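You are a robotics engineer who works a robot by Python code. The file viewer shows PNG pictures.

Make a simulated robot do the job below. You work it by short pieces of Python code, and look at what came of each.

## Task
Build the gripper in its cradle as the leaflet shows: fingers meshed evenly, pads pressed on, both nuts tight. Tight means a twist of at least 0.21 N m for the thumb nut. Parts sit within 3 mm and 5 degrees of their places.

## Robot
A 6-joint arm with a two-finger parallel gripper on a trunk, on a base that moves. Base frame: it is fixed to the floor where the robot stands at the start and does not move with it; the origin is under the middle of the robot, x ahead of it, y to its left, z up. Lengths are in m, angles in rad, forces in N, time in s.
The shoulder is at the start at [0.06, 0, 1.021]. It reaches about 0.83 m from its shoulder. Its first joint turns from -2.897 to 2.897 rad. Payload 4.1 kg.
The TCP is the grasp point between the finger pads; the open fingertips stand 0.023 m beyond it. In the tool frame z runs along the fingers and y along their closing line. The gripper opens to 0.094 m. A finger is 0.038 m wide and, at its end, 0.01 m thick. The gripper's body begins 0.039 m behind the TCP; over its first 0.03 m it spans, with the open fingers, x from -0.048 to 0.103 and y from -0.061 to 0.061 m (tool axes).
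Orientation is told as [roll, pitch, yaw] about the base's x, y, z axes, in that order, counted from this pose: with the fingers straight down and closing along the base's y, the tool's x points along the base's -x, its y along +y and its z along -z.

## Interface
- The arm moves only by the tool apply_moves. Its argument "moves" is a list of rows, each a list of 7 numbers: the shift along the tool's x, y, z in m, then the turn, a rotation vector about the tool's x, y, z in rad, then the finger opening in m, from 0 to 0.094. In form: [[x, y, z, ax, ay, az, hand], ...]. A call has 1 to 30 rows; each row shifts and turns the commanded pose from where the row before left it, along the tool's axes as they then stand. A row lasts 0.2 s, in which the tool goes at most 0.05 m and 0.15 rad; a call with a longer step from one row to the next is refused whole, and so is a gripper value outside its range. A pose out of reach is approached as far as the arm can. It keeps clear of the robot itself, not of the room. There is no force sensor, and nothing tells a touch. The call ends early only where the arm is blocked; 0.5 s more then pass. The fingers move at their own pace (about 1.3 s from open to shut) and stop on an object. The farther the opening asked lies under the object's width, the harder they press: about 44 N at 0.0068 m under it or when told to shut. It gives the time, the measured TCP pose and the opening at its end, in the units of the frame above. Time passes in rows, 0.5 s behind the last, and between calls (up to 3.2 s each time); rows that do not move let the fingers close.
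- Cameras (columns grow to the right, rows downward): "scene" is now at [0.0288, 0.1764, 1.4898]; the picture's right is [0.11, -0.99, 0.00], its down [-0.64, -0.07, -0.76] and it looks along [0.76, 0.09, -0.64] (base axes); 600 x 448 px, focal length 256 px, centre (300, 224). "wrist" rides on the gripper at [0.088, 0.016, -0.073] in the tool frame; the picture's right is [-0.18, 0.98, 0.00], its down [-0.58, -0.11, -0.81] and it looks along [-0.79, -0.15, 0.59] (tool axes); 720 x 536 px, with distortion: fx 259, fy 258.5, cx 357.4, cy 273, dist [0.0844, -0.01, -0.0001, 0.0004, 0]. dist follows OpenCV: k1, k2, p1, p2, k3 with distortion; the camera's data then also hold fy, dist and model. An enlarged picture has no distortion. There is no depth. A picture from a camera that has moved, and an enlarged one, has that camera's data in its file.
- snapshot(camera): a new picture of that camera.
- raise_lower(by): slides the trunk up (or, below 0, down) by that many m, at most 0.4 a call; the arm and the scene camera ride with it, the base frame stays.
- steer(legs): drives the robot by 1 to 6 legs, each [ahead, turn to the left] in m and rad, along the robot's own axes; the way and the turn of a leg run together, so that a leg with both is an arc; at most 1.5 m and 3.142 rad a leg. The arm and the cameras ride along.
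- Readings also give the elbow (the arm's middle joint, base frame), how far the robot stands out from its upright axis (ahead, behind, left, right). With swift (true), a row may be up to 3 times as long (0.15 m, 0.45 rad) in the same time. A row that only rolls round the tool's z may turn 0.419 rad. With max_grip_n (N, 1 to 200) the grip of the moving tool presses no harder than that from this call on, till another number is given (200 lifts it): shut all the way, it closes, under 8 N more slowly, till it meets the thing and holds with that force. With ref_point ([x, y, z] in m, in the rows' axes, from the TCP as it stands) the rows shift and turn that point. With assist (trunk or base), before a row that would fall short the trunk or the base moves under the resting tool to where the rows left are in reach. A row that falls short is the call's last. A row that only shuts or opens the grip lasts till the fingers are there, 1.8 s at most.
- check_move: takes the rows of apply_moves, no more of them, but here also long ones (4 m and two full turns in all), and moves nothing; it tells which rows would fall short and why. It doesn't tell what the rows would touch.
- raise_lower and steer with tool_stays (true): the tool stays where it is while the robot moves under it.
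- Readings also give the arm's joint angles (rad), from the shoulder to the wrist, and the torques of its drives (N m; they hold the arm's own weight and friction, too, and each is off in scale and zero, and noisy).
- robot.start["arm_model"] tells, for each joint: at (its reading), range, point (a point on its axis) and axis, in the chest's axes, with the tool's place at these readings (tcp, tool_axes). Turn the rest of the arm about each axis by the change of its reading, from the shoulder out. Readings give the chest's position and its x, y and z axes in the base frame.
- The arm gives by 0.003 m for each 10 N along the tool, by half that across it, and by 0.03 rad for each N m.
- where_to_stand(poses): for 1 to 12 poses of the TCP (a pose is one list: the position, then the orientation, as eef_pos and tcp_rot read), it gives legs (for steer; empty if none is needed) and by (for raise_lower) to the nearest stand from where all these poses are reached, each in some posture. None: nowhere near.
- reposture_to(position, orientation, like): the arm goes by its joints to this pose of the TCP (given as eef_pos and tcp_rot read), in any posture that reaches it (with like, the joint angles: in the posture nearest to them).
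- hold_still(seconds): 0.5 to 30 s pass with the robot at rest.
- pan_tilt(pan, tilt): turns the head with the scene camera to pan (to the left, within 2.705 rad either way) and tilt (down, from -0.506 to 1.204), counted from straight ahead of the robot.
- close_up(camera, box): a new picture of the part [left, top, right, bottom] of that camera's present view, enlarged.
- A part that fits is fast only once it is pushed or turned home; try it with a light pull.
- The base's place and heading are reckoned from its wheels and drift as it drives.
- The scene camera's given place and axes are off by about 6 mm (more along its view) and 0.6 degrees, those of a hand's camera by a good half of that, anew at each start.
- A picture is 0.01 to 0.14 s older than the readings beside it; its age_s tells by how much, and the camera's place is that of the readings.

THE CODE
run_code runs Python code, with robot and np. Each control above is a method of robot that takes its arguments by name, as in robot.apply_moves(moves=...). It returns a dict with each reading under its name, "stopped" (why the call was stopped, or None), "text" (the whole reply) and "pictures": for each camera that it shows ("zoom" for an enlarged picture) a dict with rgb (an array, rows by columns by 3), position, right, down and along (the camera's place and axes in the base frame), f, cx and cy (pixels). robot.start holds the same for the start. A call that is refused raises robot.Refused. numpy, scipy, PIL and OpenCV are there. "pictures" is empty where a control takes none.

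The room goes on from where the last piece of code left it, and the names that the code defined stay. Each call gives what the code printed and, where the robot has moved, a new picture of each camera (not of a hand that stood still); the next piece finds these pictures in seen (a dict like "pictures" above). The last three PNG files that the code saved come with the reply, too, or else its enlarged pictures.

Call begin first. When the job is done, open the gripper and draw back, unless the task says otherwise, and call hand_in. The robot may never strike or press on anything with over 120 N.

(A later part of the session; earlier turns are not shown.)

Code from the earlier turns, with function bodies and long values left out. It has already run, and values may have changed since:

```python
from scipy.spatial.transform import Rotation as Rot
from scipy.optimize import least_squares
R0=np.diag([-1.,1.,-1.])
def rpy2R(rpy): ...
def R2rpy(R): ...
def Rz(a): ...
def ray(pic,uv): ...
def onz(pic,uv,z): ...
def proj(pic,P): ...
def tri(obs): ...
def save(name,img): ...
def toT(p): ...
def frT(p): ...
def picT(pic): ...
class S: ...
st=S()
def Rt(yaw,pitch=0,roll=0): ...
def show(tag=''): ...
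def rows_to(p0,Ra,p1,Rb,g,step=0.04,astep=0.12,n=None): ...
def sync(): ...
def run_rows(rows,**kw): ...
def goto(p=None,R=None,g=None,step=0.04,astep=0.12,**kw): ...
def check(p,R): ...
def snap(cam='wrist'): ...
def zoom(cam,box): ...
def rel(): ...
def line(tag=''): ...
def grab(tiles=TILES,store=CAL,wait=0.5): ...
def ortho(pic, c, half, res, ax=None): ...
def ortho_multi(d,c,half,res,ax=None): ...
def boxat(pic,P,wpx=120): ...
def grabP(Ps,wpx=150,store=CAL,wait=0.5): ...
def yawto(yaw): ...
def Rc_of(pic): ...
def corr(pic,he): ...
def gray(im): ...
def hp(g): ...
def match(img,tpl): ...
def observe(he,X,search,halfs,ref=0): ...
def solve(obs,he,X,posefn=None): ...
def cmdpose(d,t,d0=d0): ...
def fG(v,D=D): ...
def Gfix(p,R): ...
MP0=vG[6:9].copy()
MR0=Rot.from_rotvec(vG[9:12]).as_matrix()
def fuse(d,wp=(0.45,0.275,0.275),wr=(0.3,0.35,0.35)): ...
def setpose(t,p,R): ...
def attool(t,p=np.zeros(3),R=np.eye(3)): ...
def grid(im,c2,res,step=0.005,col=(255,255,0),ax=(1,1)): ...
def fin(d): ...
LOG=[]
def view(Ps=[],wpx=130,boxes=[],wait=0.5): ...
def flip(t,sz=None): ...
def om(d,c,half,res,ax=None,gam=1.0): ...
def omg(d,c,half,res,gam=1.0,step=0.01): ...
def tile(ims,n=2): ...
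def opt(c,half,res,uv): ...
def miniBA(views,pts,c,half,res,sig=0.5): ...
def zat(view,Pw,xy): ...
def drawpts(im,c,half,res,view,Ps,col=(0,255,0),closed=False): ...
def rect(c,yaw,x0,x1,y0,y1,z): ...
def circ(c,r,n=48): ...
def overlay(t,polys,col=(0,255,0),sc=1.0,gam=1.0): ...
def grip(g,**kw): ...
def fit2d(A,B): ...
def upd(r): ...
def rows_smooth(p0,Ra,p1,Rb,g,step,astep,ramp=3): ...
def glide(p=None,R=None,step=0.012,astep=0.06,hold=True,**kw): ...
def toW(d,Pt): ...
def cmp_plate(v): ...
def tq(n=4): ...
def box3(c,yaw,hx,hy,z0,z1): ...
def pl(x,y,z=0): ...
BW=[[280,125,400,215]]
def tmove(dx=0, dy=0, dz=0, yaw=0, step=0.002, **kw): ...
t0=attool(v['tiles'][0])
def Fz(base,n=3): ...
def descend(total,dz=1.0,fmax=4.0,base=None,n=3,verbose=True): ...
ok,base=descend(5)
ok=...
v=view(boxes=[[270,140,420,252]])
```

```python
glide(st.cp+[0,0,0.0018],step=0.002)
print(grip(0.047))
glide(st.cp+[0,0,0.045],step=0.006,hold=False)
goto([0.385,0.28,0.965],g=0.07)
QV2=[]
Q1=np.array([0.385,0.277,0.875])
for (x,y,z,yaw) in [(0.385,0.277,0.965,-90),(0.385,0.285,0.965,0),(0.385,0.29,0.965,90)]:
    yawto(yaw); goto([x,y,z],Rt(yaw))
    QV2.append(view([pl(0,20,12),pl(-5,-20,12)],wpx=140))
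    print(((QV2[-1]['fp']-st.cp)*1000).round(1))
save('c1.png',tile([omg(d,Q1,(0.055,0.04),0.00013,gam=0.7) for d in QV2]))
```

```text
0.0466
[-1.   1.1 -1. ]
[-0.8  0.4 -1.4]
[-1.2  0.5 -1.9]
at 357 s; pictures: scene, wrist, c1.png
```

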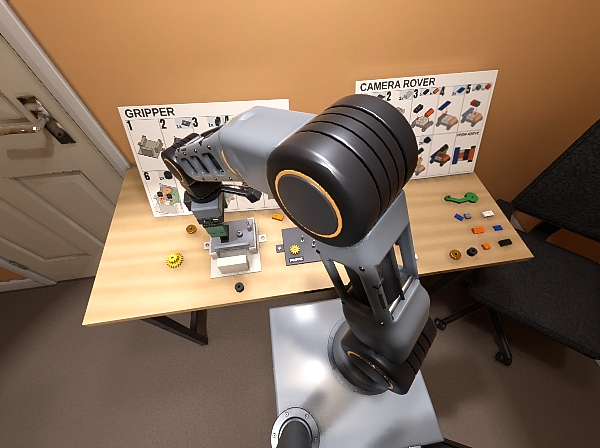

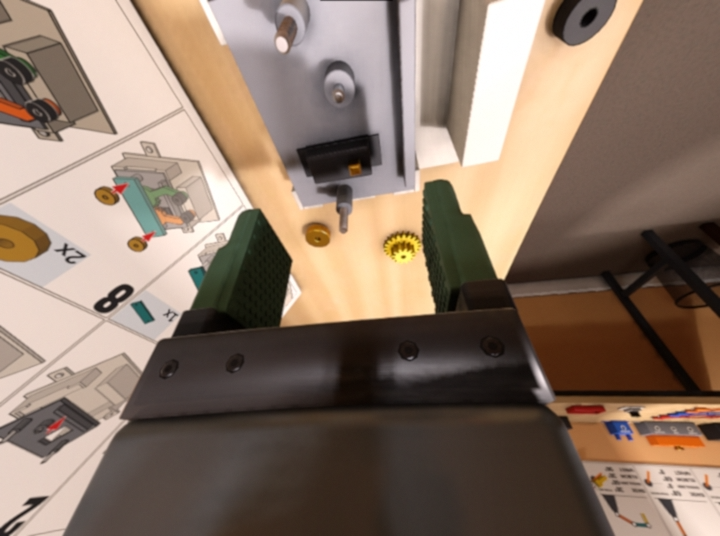

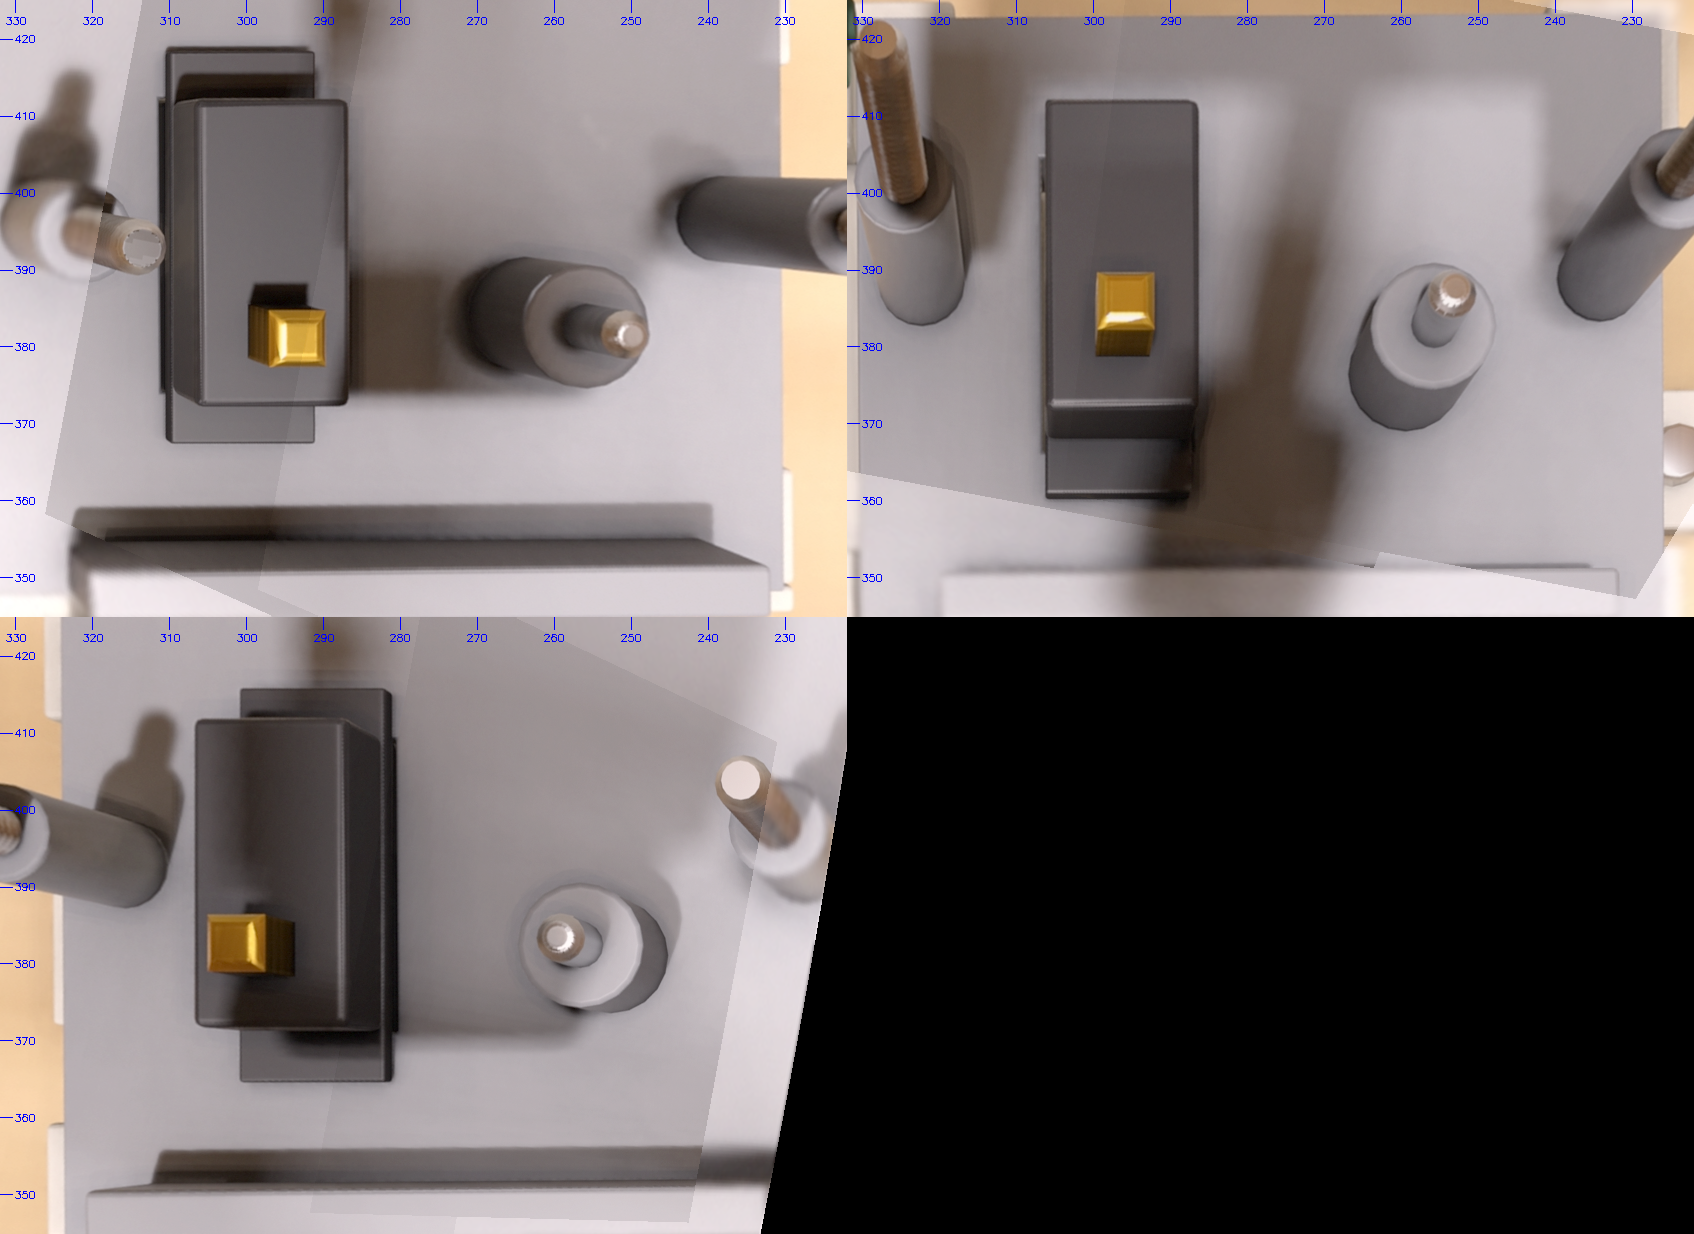

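```python
def meas(d):
    Rcam=Rot.from_matrix(Rc_of(d['wide'])).as_matrix()@MR0.T
    return 0.5*(d['p']+d['wide']['position']-Rcam@MP0), Rot.from_matrix([d['R'],Rcam]).mean().as_matrix()
def rebias(views,gain=1.0):
    dp=np.mean([meas(d)[0]-d['cp'] for d in views],0)*gain
    dr=np.mean([Rot.from_matrix(meas(d)[1]@d['cR'].T).as_rotvec() for d in views],0)*gain
    print('bias mm',(dp*1000).round(2),'deg',np.degrees(dr).round(2))
    st.cp=st.cp+dp; st.cR=Rot.from_rotvec(dr).as_matrix()@st.cR
    for d in views: d['cp']=d['cp']+dp; d['cR']=Rot.from_rotvec(dr).as_matrix()@d['cR']; fin(d)
print([((meas(d)[0]-d['cp'])*1000).round(1).tolist() for d in LOG])
pts=dict(rl=[(200,101),(199,100),(195,102)],rr=[(347,100),(351,101),(347,102)],fl=[(202,403),(200,404),(196,409)],fr=[(349,404),(351,403),(348,409)],
sh=[(299,339),(278,297),(234,325)],pin=[(629,335),(607,288),(557,319)],boss=[(585,325),(586,325),(582,330)])
Q2=miniBA(QV2,pts,Q1,(0.055,0.04),0.00013)
rebias(QV2)
yawto(0); goto([0.45,0.05,1.0],Rt(0),g=0.094)
O0=np.array([0.575,0.01,0.828])
goto([0.55,0.0,0.96],Rt(0))
OV=[view([O0,[0.66,0,0.826]],wpx=200)]; show()
save('c1.png',omg(OV[0],[0.62,0.0,0.828],(0.13,0.11),0.00025))
```

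```text
[[0.8, 0.7, -1.4], [0.8, 0.7, -1.4], [0.1, 1.7, -1.4], [0.1, 1.7, -1.4], [-0.3, -1.7, -1.4], [-0.1, 0.1, -0.1], [-0.4, -1.0, -1.8], [-0.2, -1.4, -1.0], [-2.4, -1.4, -1.9], [-0.5, -0.4, -1.1], [0.5, -1.6, -1.3], [-0.8, -0.2, -0.9], [-0.7, -0.6, -0.7], [0.3, -0.4, -1.6], [-0.3, -0.3, -1.6], [-0.2, -0.3, -1.6], [-0.4, -0.3, -1.3], [-1.2, -0.6, -1.1], [0.7, -2.1, -1.0], [0.6, -0.1, -0.3], [1.4, -0.3, -1.4], [1.7, -0.4, -1.7], [-0.0, -1.8, -1.6], [1.5, 0.2, -0.8], [0.1, -0.0, -1.2], [0.8, -1.2, -1.1], [0.2, -0.1, -0.1], [-0.3, -0.3, -0.0], [-0.0, 0.4, 1.6], [0.7, 1.0, -1.5], [0.8, 1.0, 1.6], [1.6, 1.5, -0.2], [1.1, 0.3, -1.9], [0.4, 0.0, 1.0], [1.1, 1.6, -1.3], [0.2, 0.1, -0.8], [0.5, 0.9, -1.1], [-0.7, -0.6, -2.1], [1.3, -0.1, -1.3], [0.3, 0.3, -1.9], [1.2, 0.0, -0.5], [-0.5, 0.1, -2.0], [0.5, 0.6, -1.3], [0.4, 0.6, -1.3], [0.6, 0.9, -2.7], [-1.1, 1.5, -2.0], [-2.4, 0.5, -1.9], [-2.5, 1.4, -1.9], [-2.3, 2.1, 0.4], [-1.8, 2.0, -1.9], [-1.5, 0.8, -2.6], [-2.2, 0.9, -3.5]]
view offsets [[-0.24, -0.0, 0.43], [-0.0, 0.07, -0.09], [0.24, -0.06, -0.27]]
rl [411.7 306.1 875.5] [0.08, 0.11, 0.09]
rr [411.9 286.6 875. ] [0.1, 0.14, 0.1]
fl [372.2 305.9 875.5] [0.25, 0.14, 0.16]
fr [372.2 286.5 875.3] [0.06, 0.21, 0.17]
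sh [381.9 296.4 882.8] [0.11, 0.04, 0.11]
pin [382.5 256.2 883.8] [0.09, 0.12, 0.14]
boss [382.4 256.  875.5] [0.11, 0.05, 0.15]
bias mm [-1.83  1.22 -2.66] deg [0.05 0.03 0.18]
 p [0.5492 0.0005 0.9595] rpy [ 0.11 -0.17  0.31] w 0.094 | cmd-err mm [-0.83  0.51 -0.5 ] deg [ 0.12 -0.17  0.31] q [ 0.    0.5   0.    1.61  0.    1.03 -0.01] tq [ -0.36 -17.09  -0.58  -7.36   0.16  -0.08   0.01]
at 362 s; pictures: scene, wrist, c1.png
```

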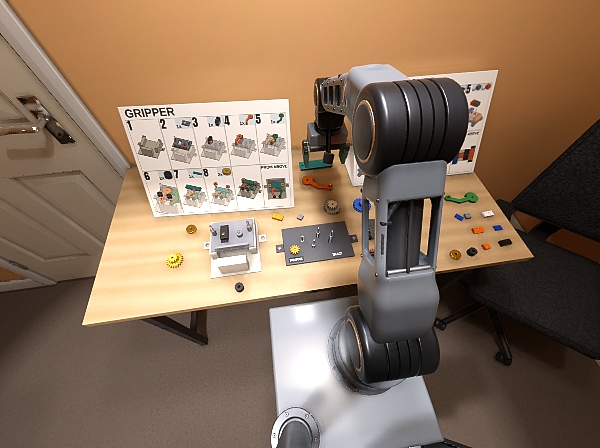

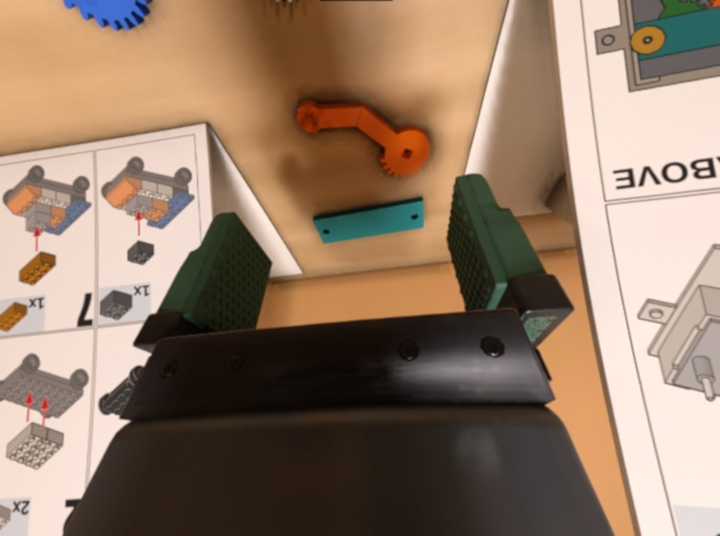

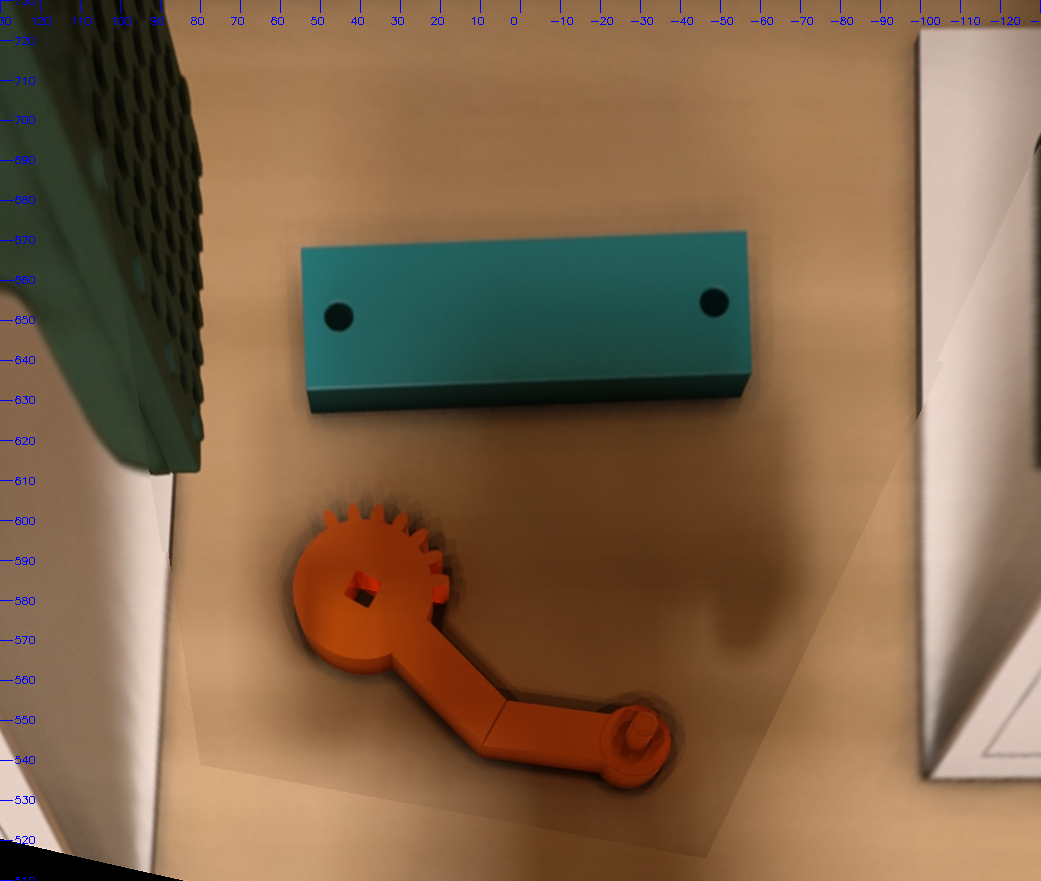

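```python
OV=[]
O0=np.array([0.570,0.010,0.828])
for (x,y,z,yaw) in [(0.595,0.0,0.92,0),(0.57,0.02,0.92,55),(0.575,0.0,0.92,-55)]:
    goto([x,y,z],Rt(yaw),step=0.025); st.yaw=yaw
    OV.append(view([[0.585,0.038,0.828],[0.547,-0.018,0.828],[0.555,0.01,0.828]],wpx=140))
    print(((OV[-1]['fp']-st.cp)*1000).round(1))
save('c1.png',tile([omg(d,O0,(0.055,0.045),0.00013,gam=0.7) for d in OV]))
```

```text
[ 0.6 -0.6  0.6]
[0.1 0.6 0.2]
[ 0.6 -0.2 -0.3]
at 370 s; pictures: scene, wrist, c1.png
```

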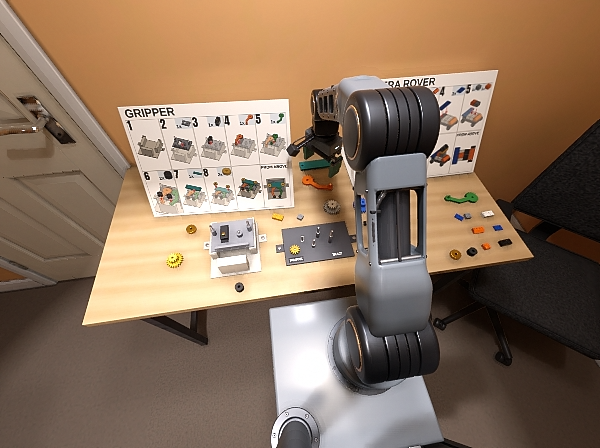

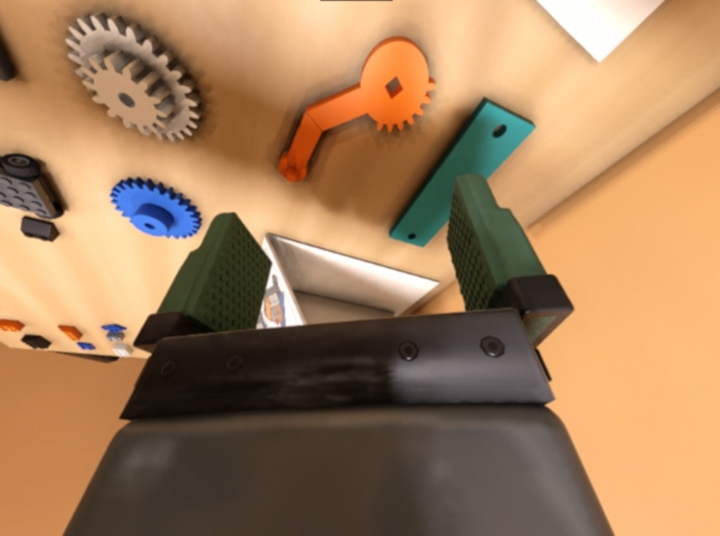

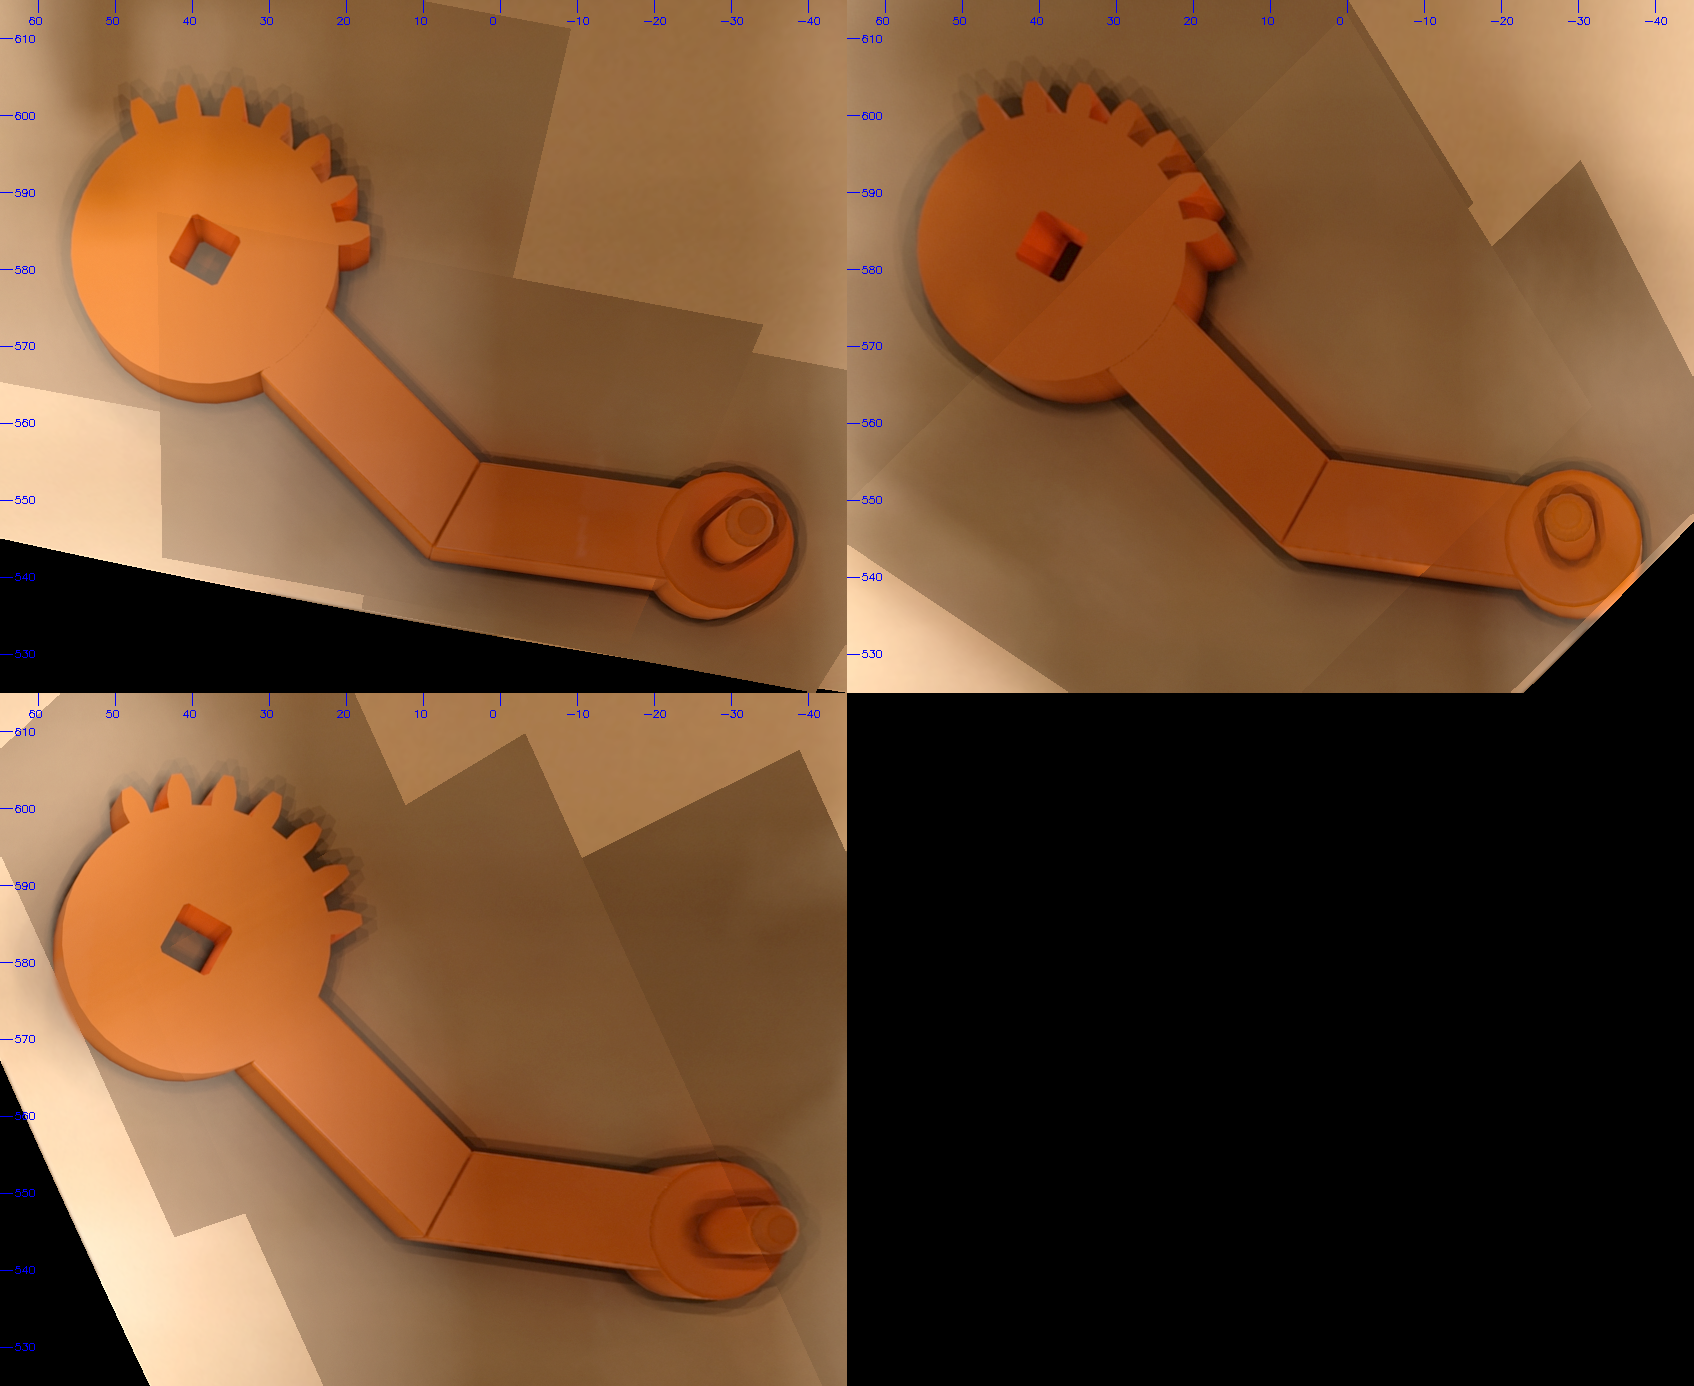

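```python
pts=dict(q1=[(196,213),(196,210),(187,210)],q2=[(241,239),None,(233,236)],q3=[(215,285),(215,283),(206,282)],q4=[(169,259),(169,255),(160,256)],
ei=[(480,462),(481,459),(472,458)],eo=[(434,546),(436,543),(426,543)],tip=[(726,540),(726,538),(718,537)],pin=[(752,520),(721,514),(781,536)],
t1=[(136,98),(136,95),(127,94)],t4=[(286,105),(286,101),(277,100)],t7=[(369,230),(369,227),(361,225)],ji=[(326,307),(326,305),(318,303)],jo=[(262,372),(261,369),(253,368)])
OP=miniBA(OV,pts,O0,(0.055,0.045),0.00013)
oc=np.mean([OP[k] for k in ('q1','q2','q3','q4')],0)
d_=oc-OP['tip']; oy=np.arctan2(d_[1],d_[0]); print(oc,np.degrees(oy),np.linalg.norm(d_[:2]))
d_=OP['q1']-OP['q2']+OP['q4']-OP['q3']; print('square dir',np.degrees(np.arctan2(d_[1],d_[0])))
for k,v_ in OP.items():
    l=Rz(-oy)@(v_-oc)*1000; print(k,l.round(1),np.degrees(np.arctan2(l[1],l[0])).round(1),np.hypot(l[0],l[1]).round(1))
```

```text
view offsets [[0.11, 0.36, 0.22], [-0.18, -0.12, -0.1], [0.06, -0.18, -0.1]]
q1 [588.2  40.1 826.5] [0.04, 0.03, 0.07]
q2 [584.7  34.2 826.8] [0.03, 0.03]
q3 [578.7  37.6 826.5] [0.07, 0.04, 0.03]
q4 [582.2  43.6 826.5] [0.01, 0.11, 0.11]
ei [555.6   2.7 826.4] [0.05, 0.01, 0.03]
eo [544.5   8.7 826.3] [0.08, 0.09, 0.07]
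tip [545.2 -29.5 826.6] [0.06, 0.05, 0.03]
pin [545.2 -29.5 837.6] [0.09, 0.07, 0.04]
t1 [603.4  48.  826.4] [0.02, 0.02, 0.0]
t4 [602.6  28.3 826.4] [0.07, 0.03, 0.03]
t7 [586.1  17.4 826.5] [0.05, 0.06, 0.11]
ji [575.9  23.  826.6] [0.02, 0.1, 0.08]
jo [567.4  31.5 826.6] [0.08, 0.05, 0.05]
[0.5835 0.0389 0.8266] 60.77936223300837 0.07829472987738167
square dir 59.63271904049616
q1 [ 3.4 -3.6 -0.1] -46.4 4.9
q2 [-3.5 -3.4  0.2] -136.2 4.9
q3 [-3.4  3.5 -0.1] 134.2 4.9
q4 [ 3.5  3.4 -0. ] 43.9 4.9
ei [-45.1   6.7  -0.1] 171.6 45.6
eo [-45.3  19.2  -0.2] 157.0 49.2
tip [-78.3  -0.    0.1] -180.0 78.3
pin [-78.3   0.   11. ] 180.0 78.3
t1 [ 17.7 -12.9  -0.1] -36.2 21.9
t4 [  0.1 -21.8  -0.2] -89.8 21.8
t7 [-17.5 -12.8  -0. ] -143.9 21.7
ji [-17.6  -1.1   0. ] -176.4 17.6
jo [-14.3  10.4   0. ] 143.9 17.7
at 370 s; pictures: none, as the robot has not moved
```

```python
def fing_model(c,yaw,sg=1,zt=None):
    zt=c[2] if zt is None else zt
    def L(P_): return np.array([np.r_[c[:2],0]+Rz(yaw)@np.array([x,sg*y,0])/1000+[0,0,zt] for x,y in P_])
    a=np.radians(np.linspace(-30,143.9,30)); a2=np.linspace(0,2*np.pi,33)
    out=[L(np.c_[17.6*np.cos(a),17.6*np.sin(a)]),L([(-14.3,10.4),(-45.3,19.3),(-73.5,8.3)]),L([(-17.6,-1.1),(-45.1,6.7),(-69.5,-2.9)]),L(np.c_[-78.3+9*np.cos(a2),9*np.sin(a2)])]
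    if sg==1: out.append(L([(3.7,3.7),(3.7,-3.7),(-3.7,-3.7),(-3.7,3.7),(3.7,3.7)]))
    else: out.append(L(np.c_[3.3*np.cos(a2),3.3*np.sin(a2)]))
    return out
og=oc+Rz(oy)@np.array([-0.042,0.0099,0]); print(og)
goto([0.565,0.005,0.92],Rt(0),g=0.034,step=0.02)
goto([og[0],og[1],0.90],Rt(np.degrees(oy)),step=0.02); st.yaw=60
glide([og[0],og[1],0.855],step=0.006,hold=False)
BO=[[270,190,430,310],[270,100,430,220]]
v=view(boxes=BO); show()
save('c1.png',np.hstack([overlay(t,fing_model(oc,oy),gam=0.7) for t in v['T']]))
```

```text
[0.5543 0.007  0.8266]
 p [0.5543 0.0069 0.8563] rpy [-0.17 -0.06 60.76] w 0.0338 | cmd-err mm [-0.04 -0.12  1.3 ] deg [-0.03 -0.18 -0.02] q [-0.02  0.68  0.    1.65 -0.    0.8  -1.04] tq [ -0.42 -17.75  -0.29  -6.92   0.11  -0.04   0.02]
at 377 s; pictures: scene, wrist, c1.png
```

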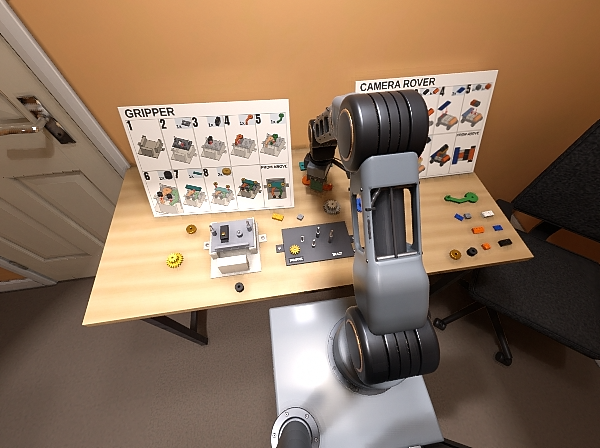

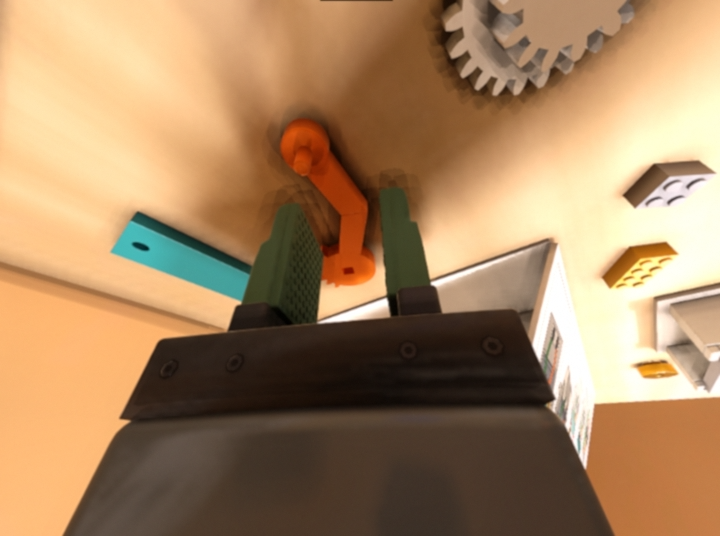

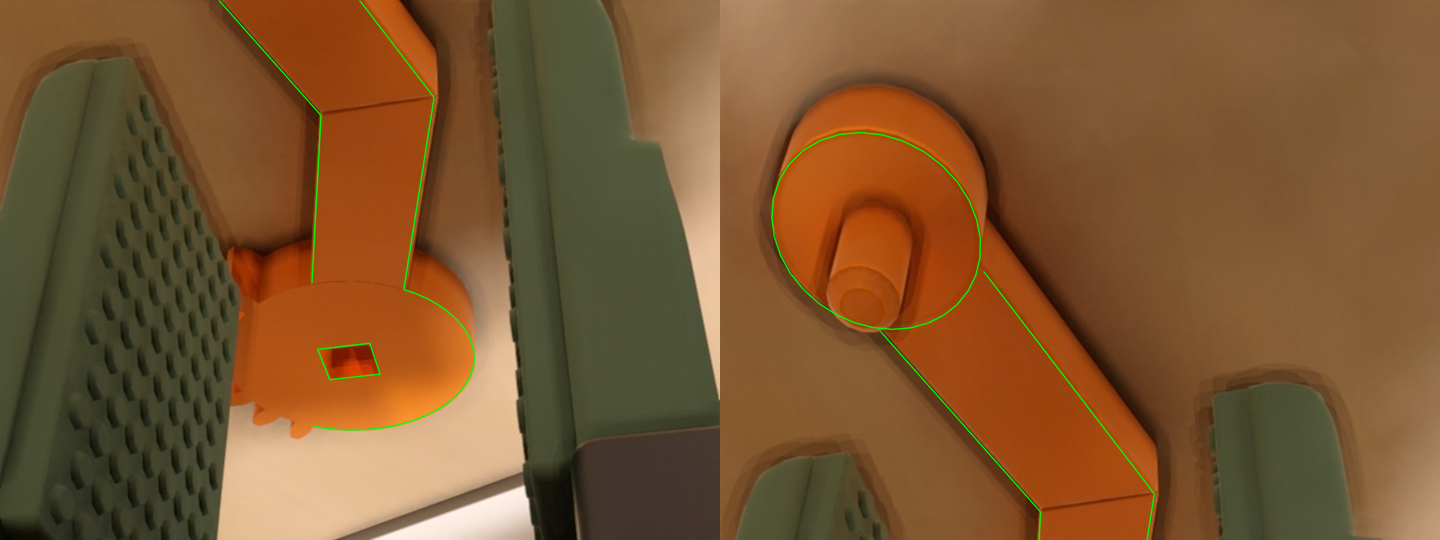

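```python
glide([og[0],og[1],0.846],step=0.003,hold=False)
ok,base=descend(6,dz=0.7,fmax=2.0)
v=view(boxes=BO); show(); print(meas(v)[0])
save('c1.png',np.hstack([overlay(t,fing_model(oc,oy),gam=0.7) for t in v['T']]))
```

```text
z 0.8453 F 0.0 [-0.3  1.  -0.1] [-0.03 -0.18 -0.02] [ -0.25 -17.82  -0.33  -6.53   0.14  -0.08  -0.01]
z 0.8446 F 0.3 [ 0.8 -0.   0.7] [-0.03 -0.18 -0.02] [ -0.35 -17.68  -0.46  -6.7    0.13  -0.     0.  ]
z 0.8439 F -0.6 [ 0.9 -1.7  1.2] [-0.03 -0.18 -0.02] [ -0.34 -18.14  -0.39  -6.57   0.13  -0.01  -0.02]
z 0.8432 F -0.3 [0.5 0.5 0.2] [-0.03 -0.18 -0.02] [ -0.05 -18.    -0.4   -6.77   0.14  -0.05  -0.01]
z 0.8425 F -0.4 [-0.1  0.2  1.8] [-0.03 -0.18 -0.02] [ -0.3  -18.04  -0.37  -6.72   0.13  -0.06   0.01]
z 0.8418 F -0.1 [-0.1  0.2  2.5] [-0.03 -0.18 -0.02] [ -0.18 -17.9   -0.29  -6.64   0.14  -0.01   0.01]
z 0.8411 F 3.0 [-0.   0.2  2.8] [-0.01 -0.13 -0.02] [ -0.4  -16.37  -0.45  -6.22   0.16  -0.04  -0.03]
 p [0.5542 0.0073 0.8439] rpy [-0.11 -0.06 60.76] w 0.0338 | cmd-err mm [-0.11  0.23  2.8 ] deg [-0.01 -0.13 -0.02] q [-0.02  0.71  0.    1.66 -0.    0.78 -1.04] tq [ -0.28 -16.68  -0.71  -6.05   0.19  -0.09  -0.01]
[0.5546 0.0069 0.844 ]
at 393 s; pictures: scene, wrist, c1.png
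```

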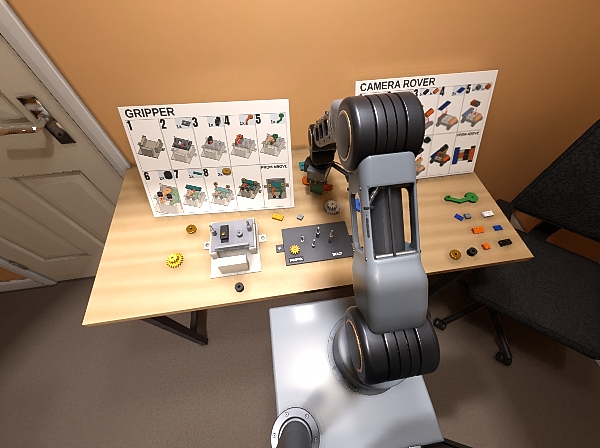

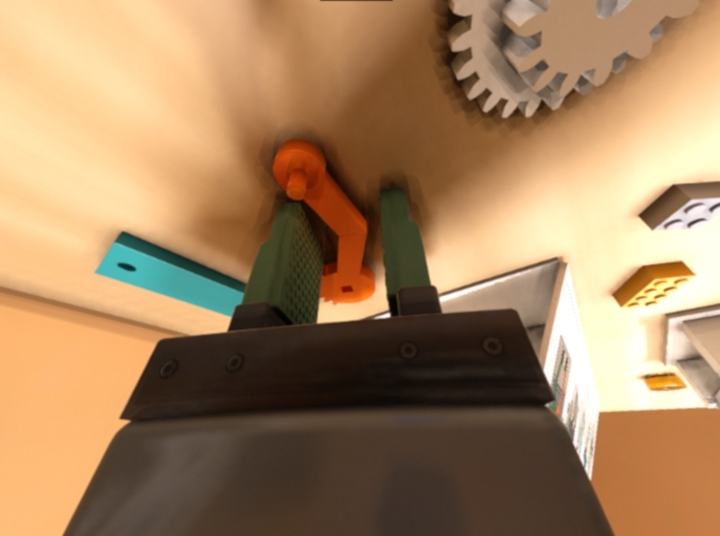

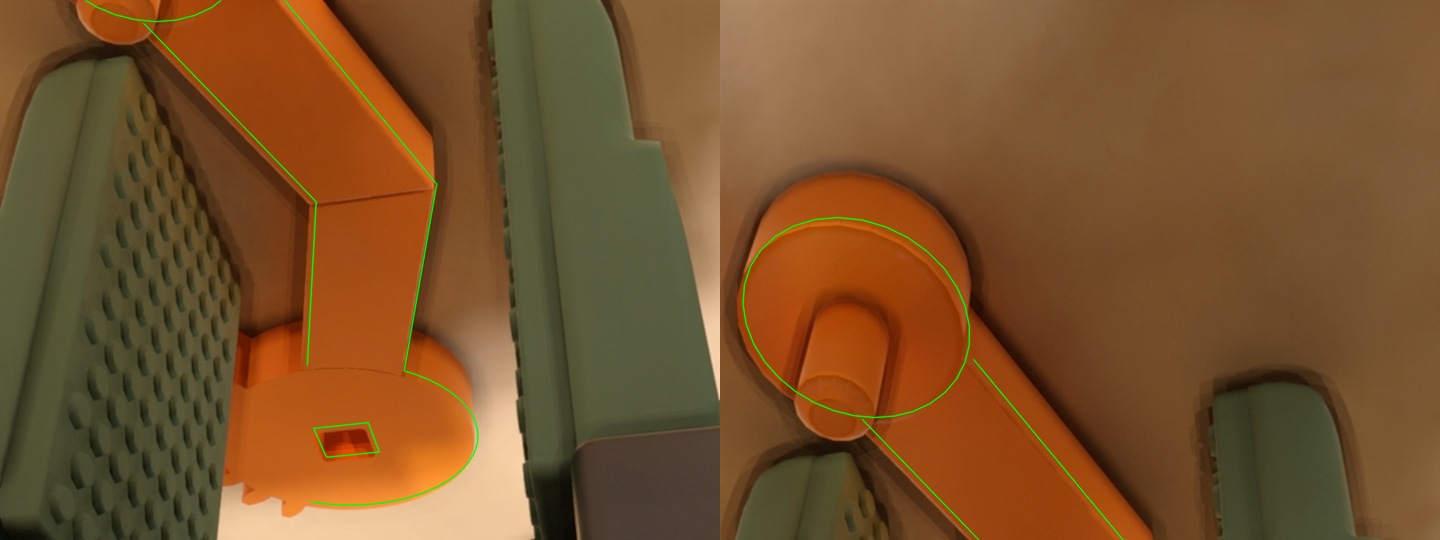

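```python
glide(st.cp+[0,0,0.0022],step=0.002,hold=False); print(Fz(base))
va=view(boxes=BO)
print(grip(0.0)); show()
vb=view(boxes=BO)
glide(st.cp+[0,0,0.006],step=0.003); vc=view(boxes=BO,wait=1.5); show()
save('c1.png',tile([overlay(t,fing_model(oc,oy) if x is not vc else [],gam=0.7) for x in (va,vb,vc) for t in x['T']]))
```

```text
(np.float64(-0.10113985955180137), array([ -0.24, -17.88,  -0.47,  -6.51,   0.13,  -0.08,  -0.03]))
0.0178
 p [0.5542 0.0074 0.8446] rpy [-0.11 -0.06 60.76] w 0.0178 | cmd-err mm [-0.07  0.33  1.3 ] deg [-0.01 -0.13 -0.02] q [-0.02  0.71  0.    1.66 -0.    0.78 -1.04] tq [ -0.24 -17.6   -0.54  -6.41   0.13  -0.06  -0.01]
 p [0.5543 0.0069 0.8493] rpy [-0.11 -0.06 60.76] w 0.018 | cmd-err mm [-0.04 -0.12  0.  ] deg [-0.01 -0.13 -0.02] q [-0.02  0.7   0.    1.66 -0.    0.79 -1.04] tq [ -0.39 -17.87  -0.61  -6.64   0.15  -0.04  -0.01]
at 400 s; pictures: scene, wrist, c1.png
```

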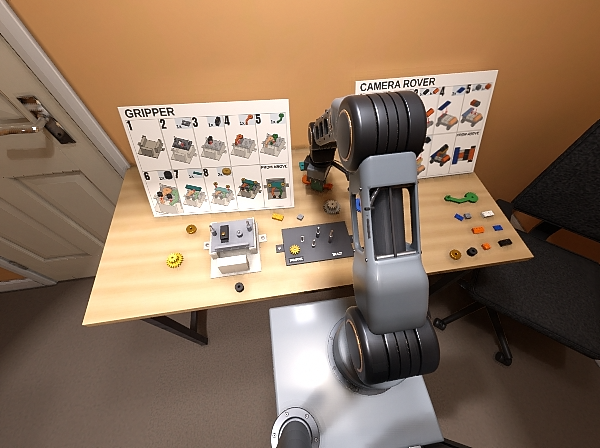

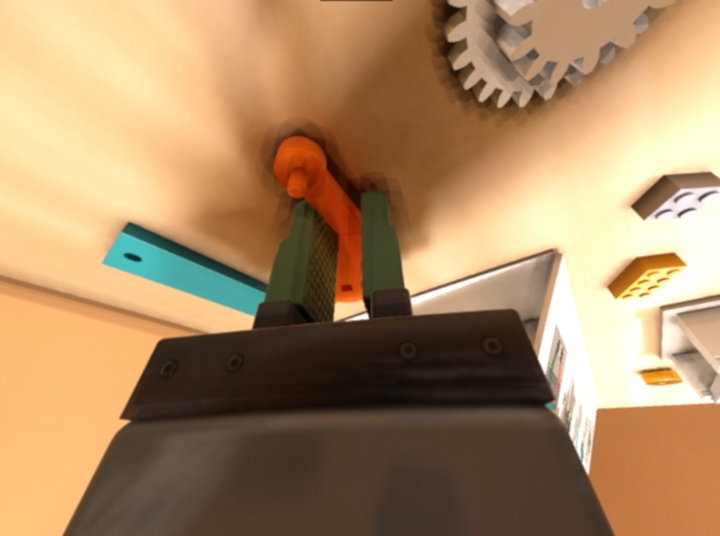

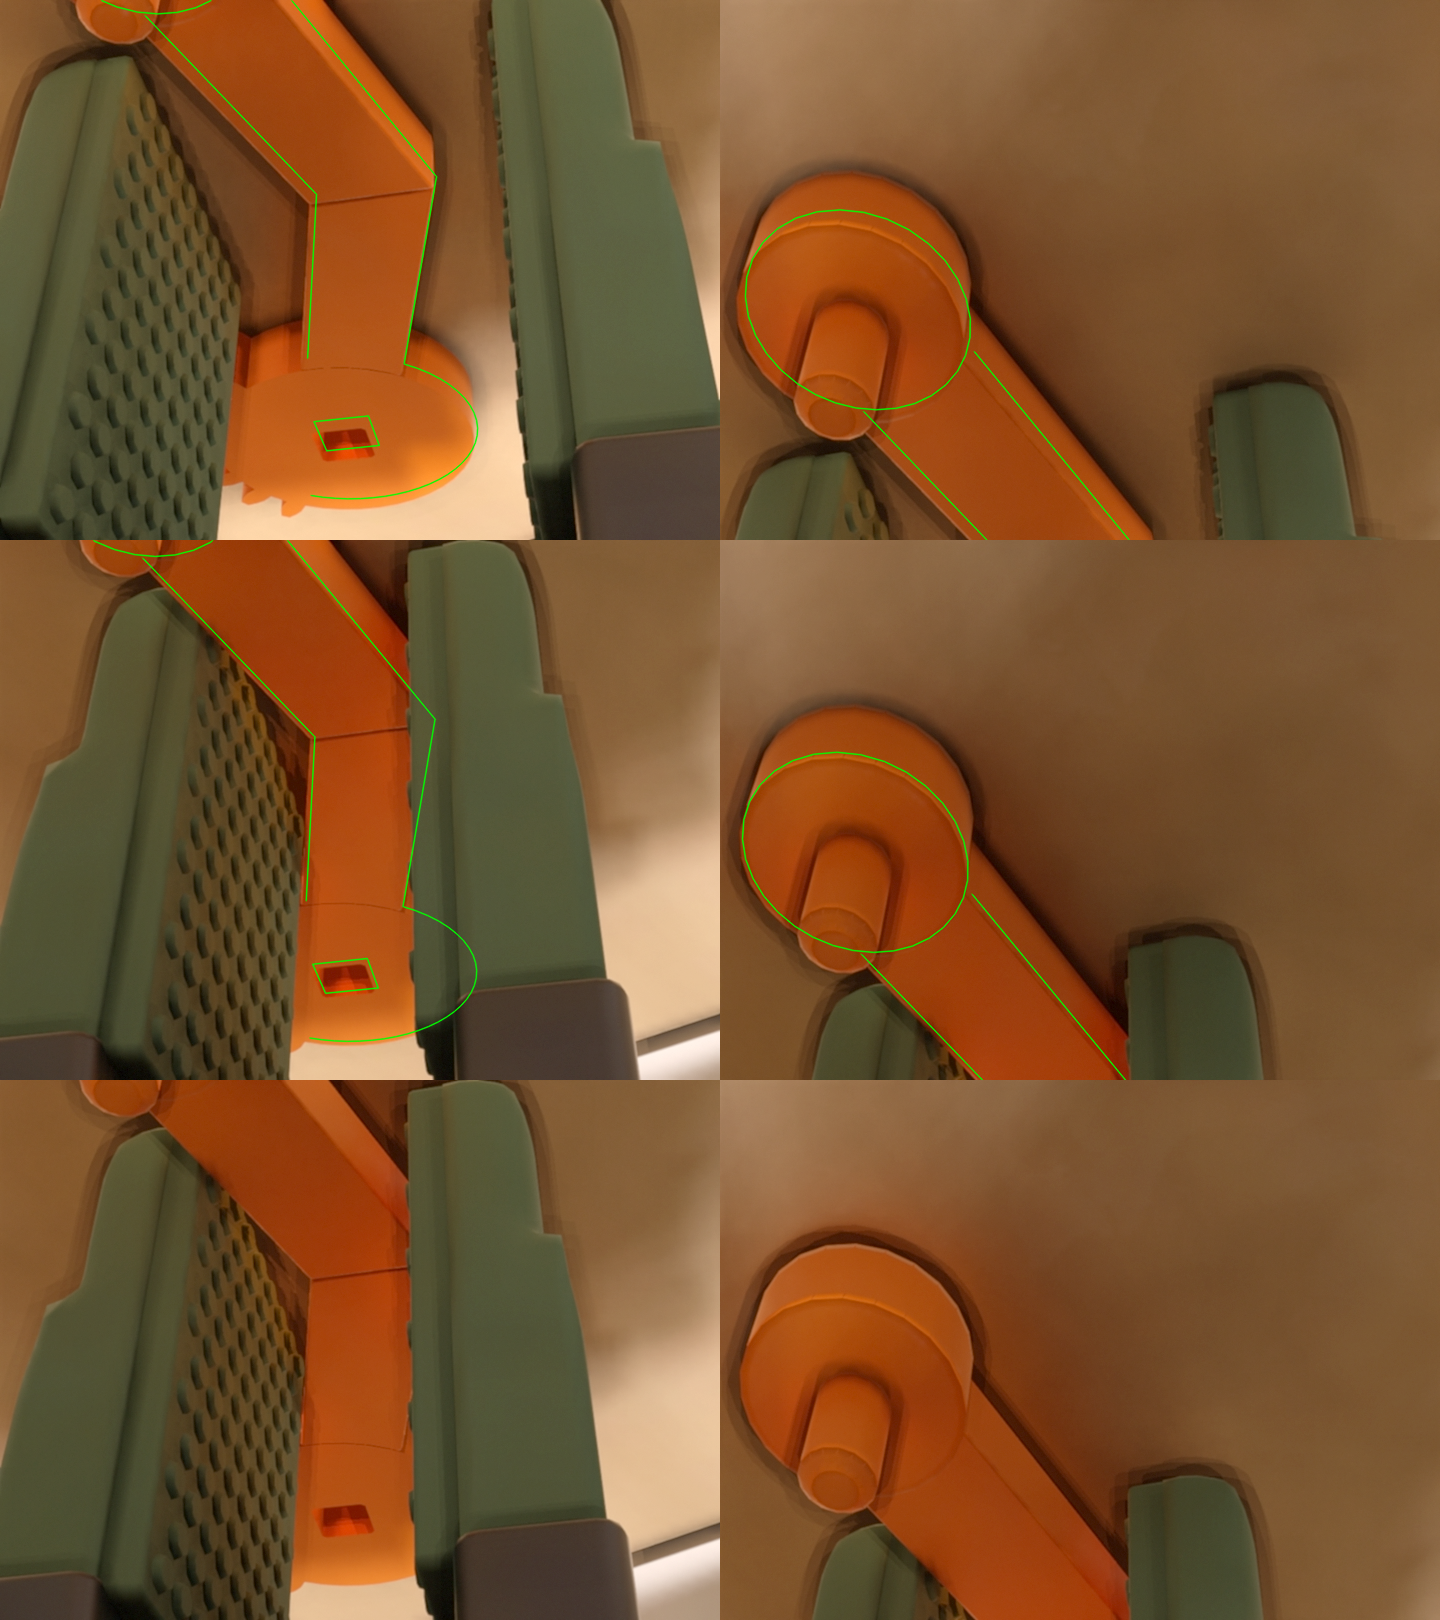

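```python
def pnp(obs,x0,sig_tilt=0.7,zprior=None):
    # obs: (pic(tool or world frame), uv, local point mm); params x,y,z(mm),rx,ry,rz(deg) applied to R0 base
    p0,Rb=x0
    def f(v):
        R=Rot.from_rotvec(np.radians(v[3:])).as_matrix()@Rb; r=[]
        for pic,uv,L in obs:
            o,d=ray(pic,uv); X_=(v[:3]+R@np.array(L,float)); r.append(np.cross(X_-o*1000,d)/0.12)
        r=np.r_[np.concatenate(r),v[3:5]/sig_tilt]
        if zprior is not None: r=np.r_[r,(v[2]-zprior[0])/zprior[1]]
        return r
    s=least_squares(f,np.r_[p0,0,0,0.]); v=s.x
    print('pnp',v.round(2),'res',(np.linalg.norm(f(v)[:3*len(obs)].reshape(-1,3),axis=1)*0.12).round(2))
    return v[:3]/1000,Rot.from_rotvec(np.radians(v[3:])).as_matrix()@Rb
t0,t1=attool(vc['tiles'][0]),attool(vc['tiles'][1])
ob=[(t0,(346,440),(0,0,0)),(t0,(312,201),(-45.1,6.7,0)),(t0,(301,364),(-17.6,-1.1,0)),(t0,(405,371),(-14.3,10.4,0)),(t1,(134,316),(-78.3,0,0)),(t1,(116,411),(-78.3,0,11))]
ohp,ohR=pnp(ob,([-42,-10,17],R0))
ohp,ohR=pnp(ob,([-42,-10,17],R0),sig_tilt=0.1,zprior=(16.8,0.3))
shaft=np.array([0.3819,0.2964,0.875]); sy2=np.radians(0.3)
def tool_for(hp_,hR_,P_,yaw):
    # vertical tool such that part origin is at P_ and its x axis has this yaw
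    a=R0@hR_[:,0]; R=Rz(yaw-np.arctan2(a[1],a[0]))@R0
    return np.array(P_)-R@hp_,R
p,R=tool_for(ohp,ohR,shaft+[0,0,0.007+0.008+0.012],sy2); print(p,np.degrees(R2rpy(R)))
glide([st.cp[0],st.cp[1],0.90],step=0.007)
glide([0.45,0.02,0.955],step=0.011)
glide([p[0],p[1],0.955],R,step=0.011); st.yaw=0
glide(p,step=0.006)
BO2=[[290,205,410,295],[260,100,420,220],[150,140,310,260],[400,140,560,260]]
v=view(boxes=BO2); show()
save('c1.png',tile([t['rgb'] for t in v['T']]))
```

```text
pnp [-39.78  -9.57  14.85  -0.02   0.9    0.44] res [0.26 0.3  0.42 0.23 0.18 0.2 ]
pnp [-41.46  -9.87  15.95  -0.02   0.02   0.05] res [0.18 0.19 0.46 0.39 0.4  0.26]
[0.3404 0.306  0.9179] [0.     0.     0.3505]
 p [0.3402 0.3068 0.9184] rpy [-0.   -0.06  0.2 ] w 0.018 | cmd-err mm [-0.21  0.83  0.45] deg [ 0.   -0.06 -0.15] q [-0.83  0.36  0.    1.96  0.    0.82  0.83] tq [ -0.04 -13.74  -0.04  -6.99   0.12   0.     0.01]
at 416 s; pictures: scene, wrist, c1.png
```

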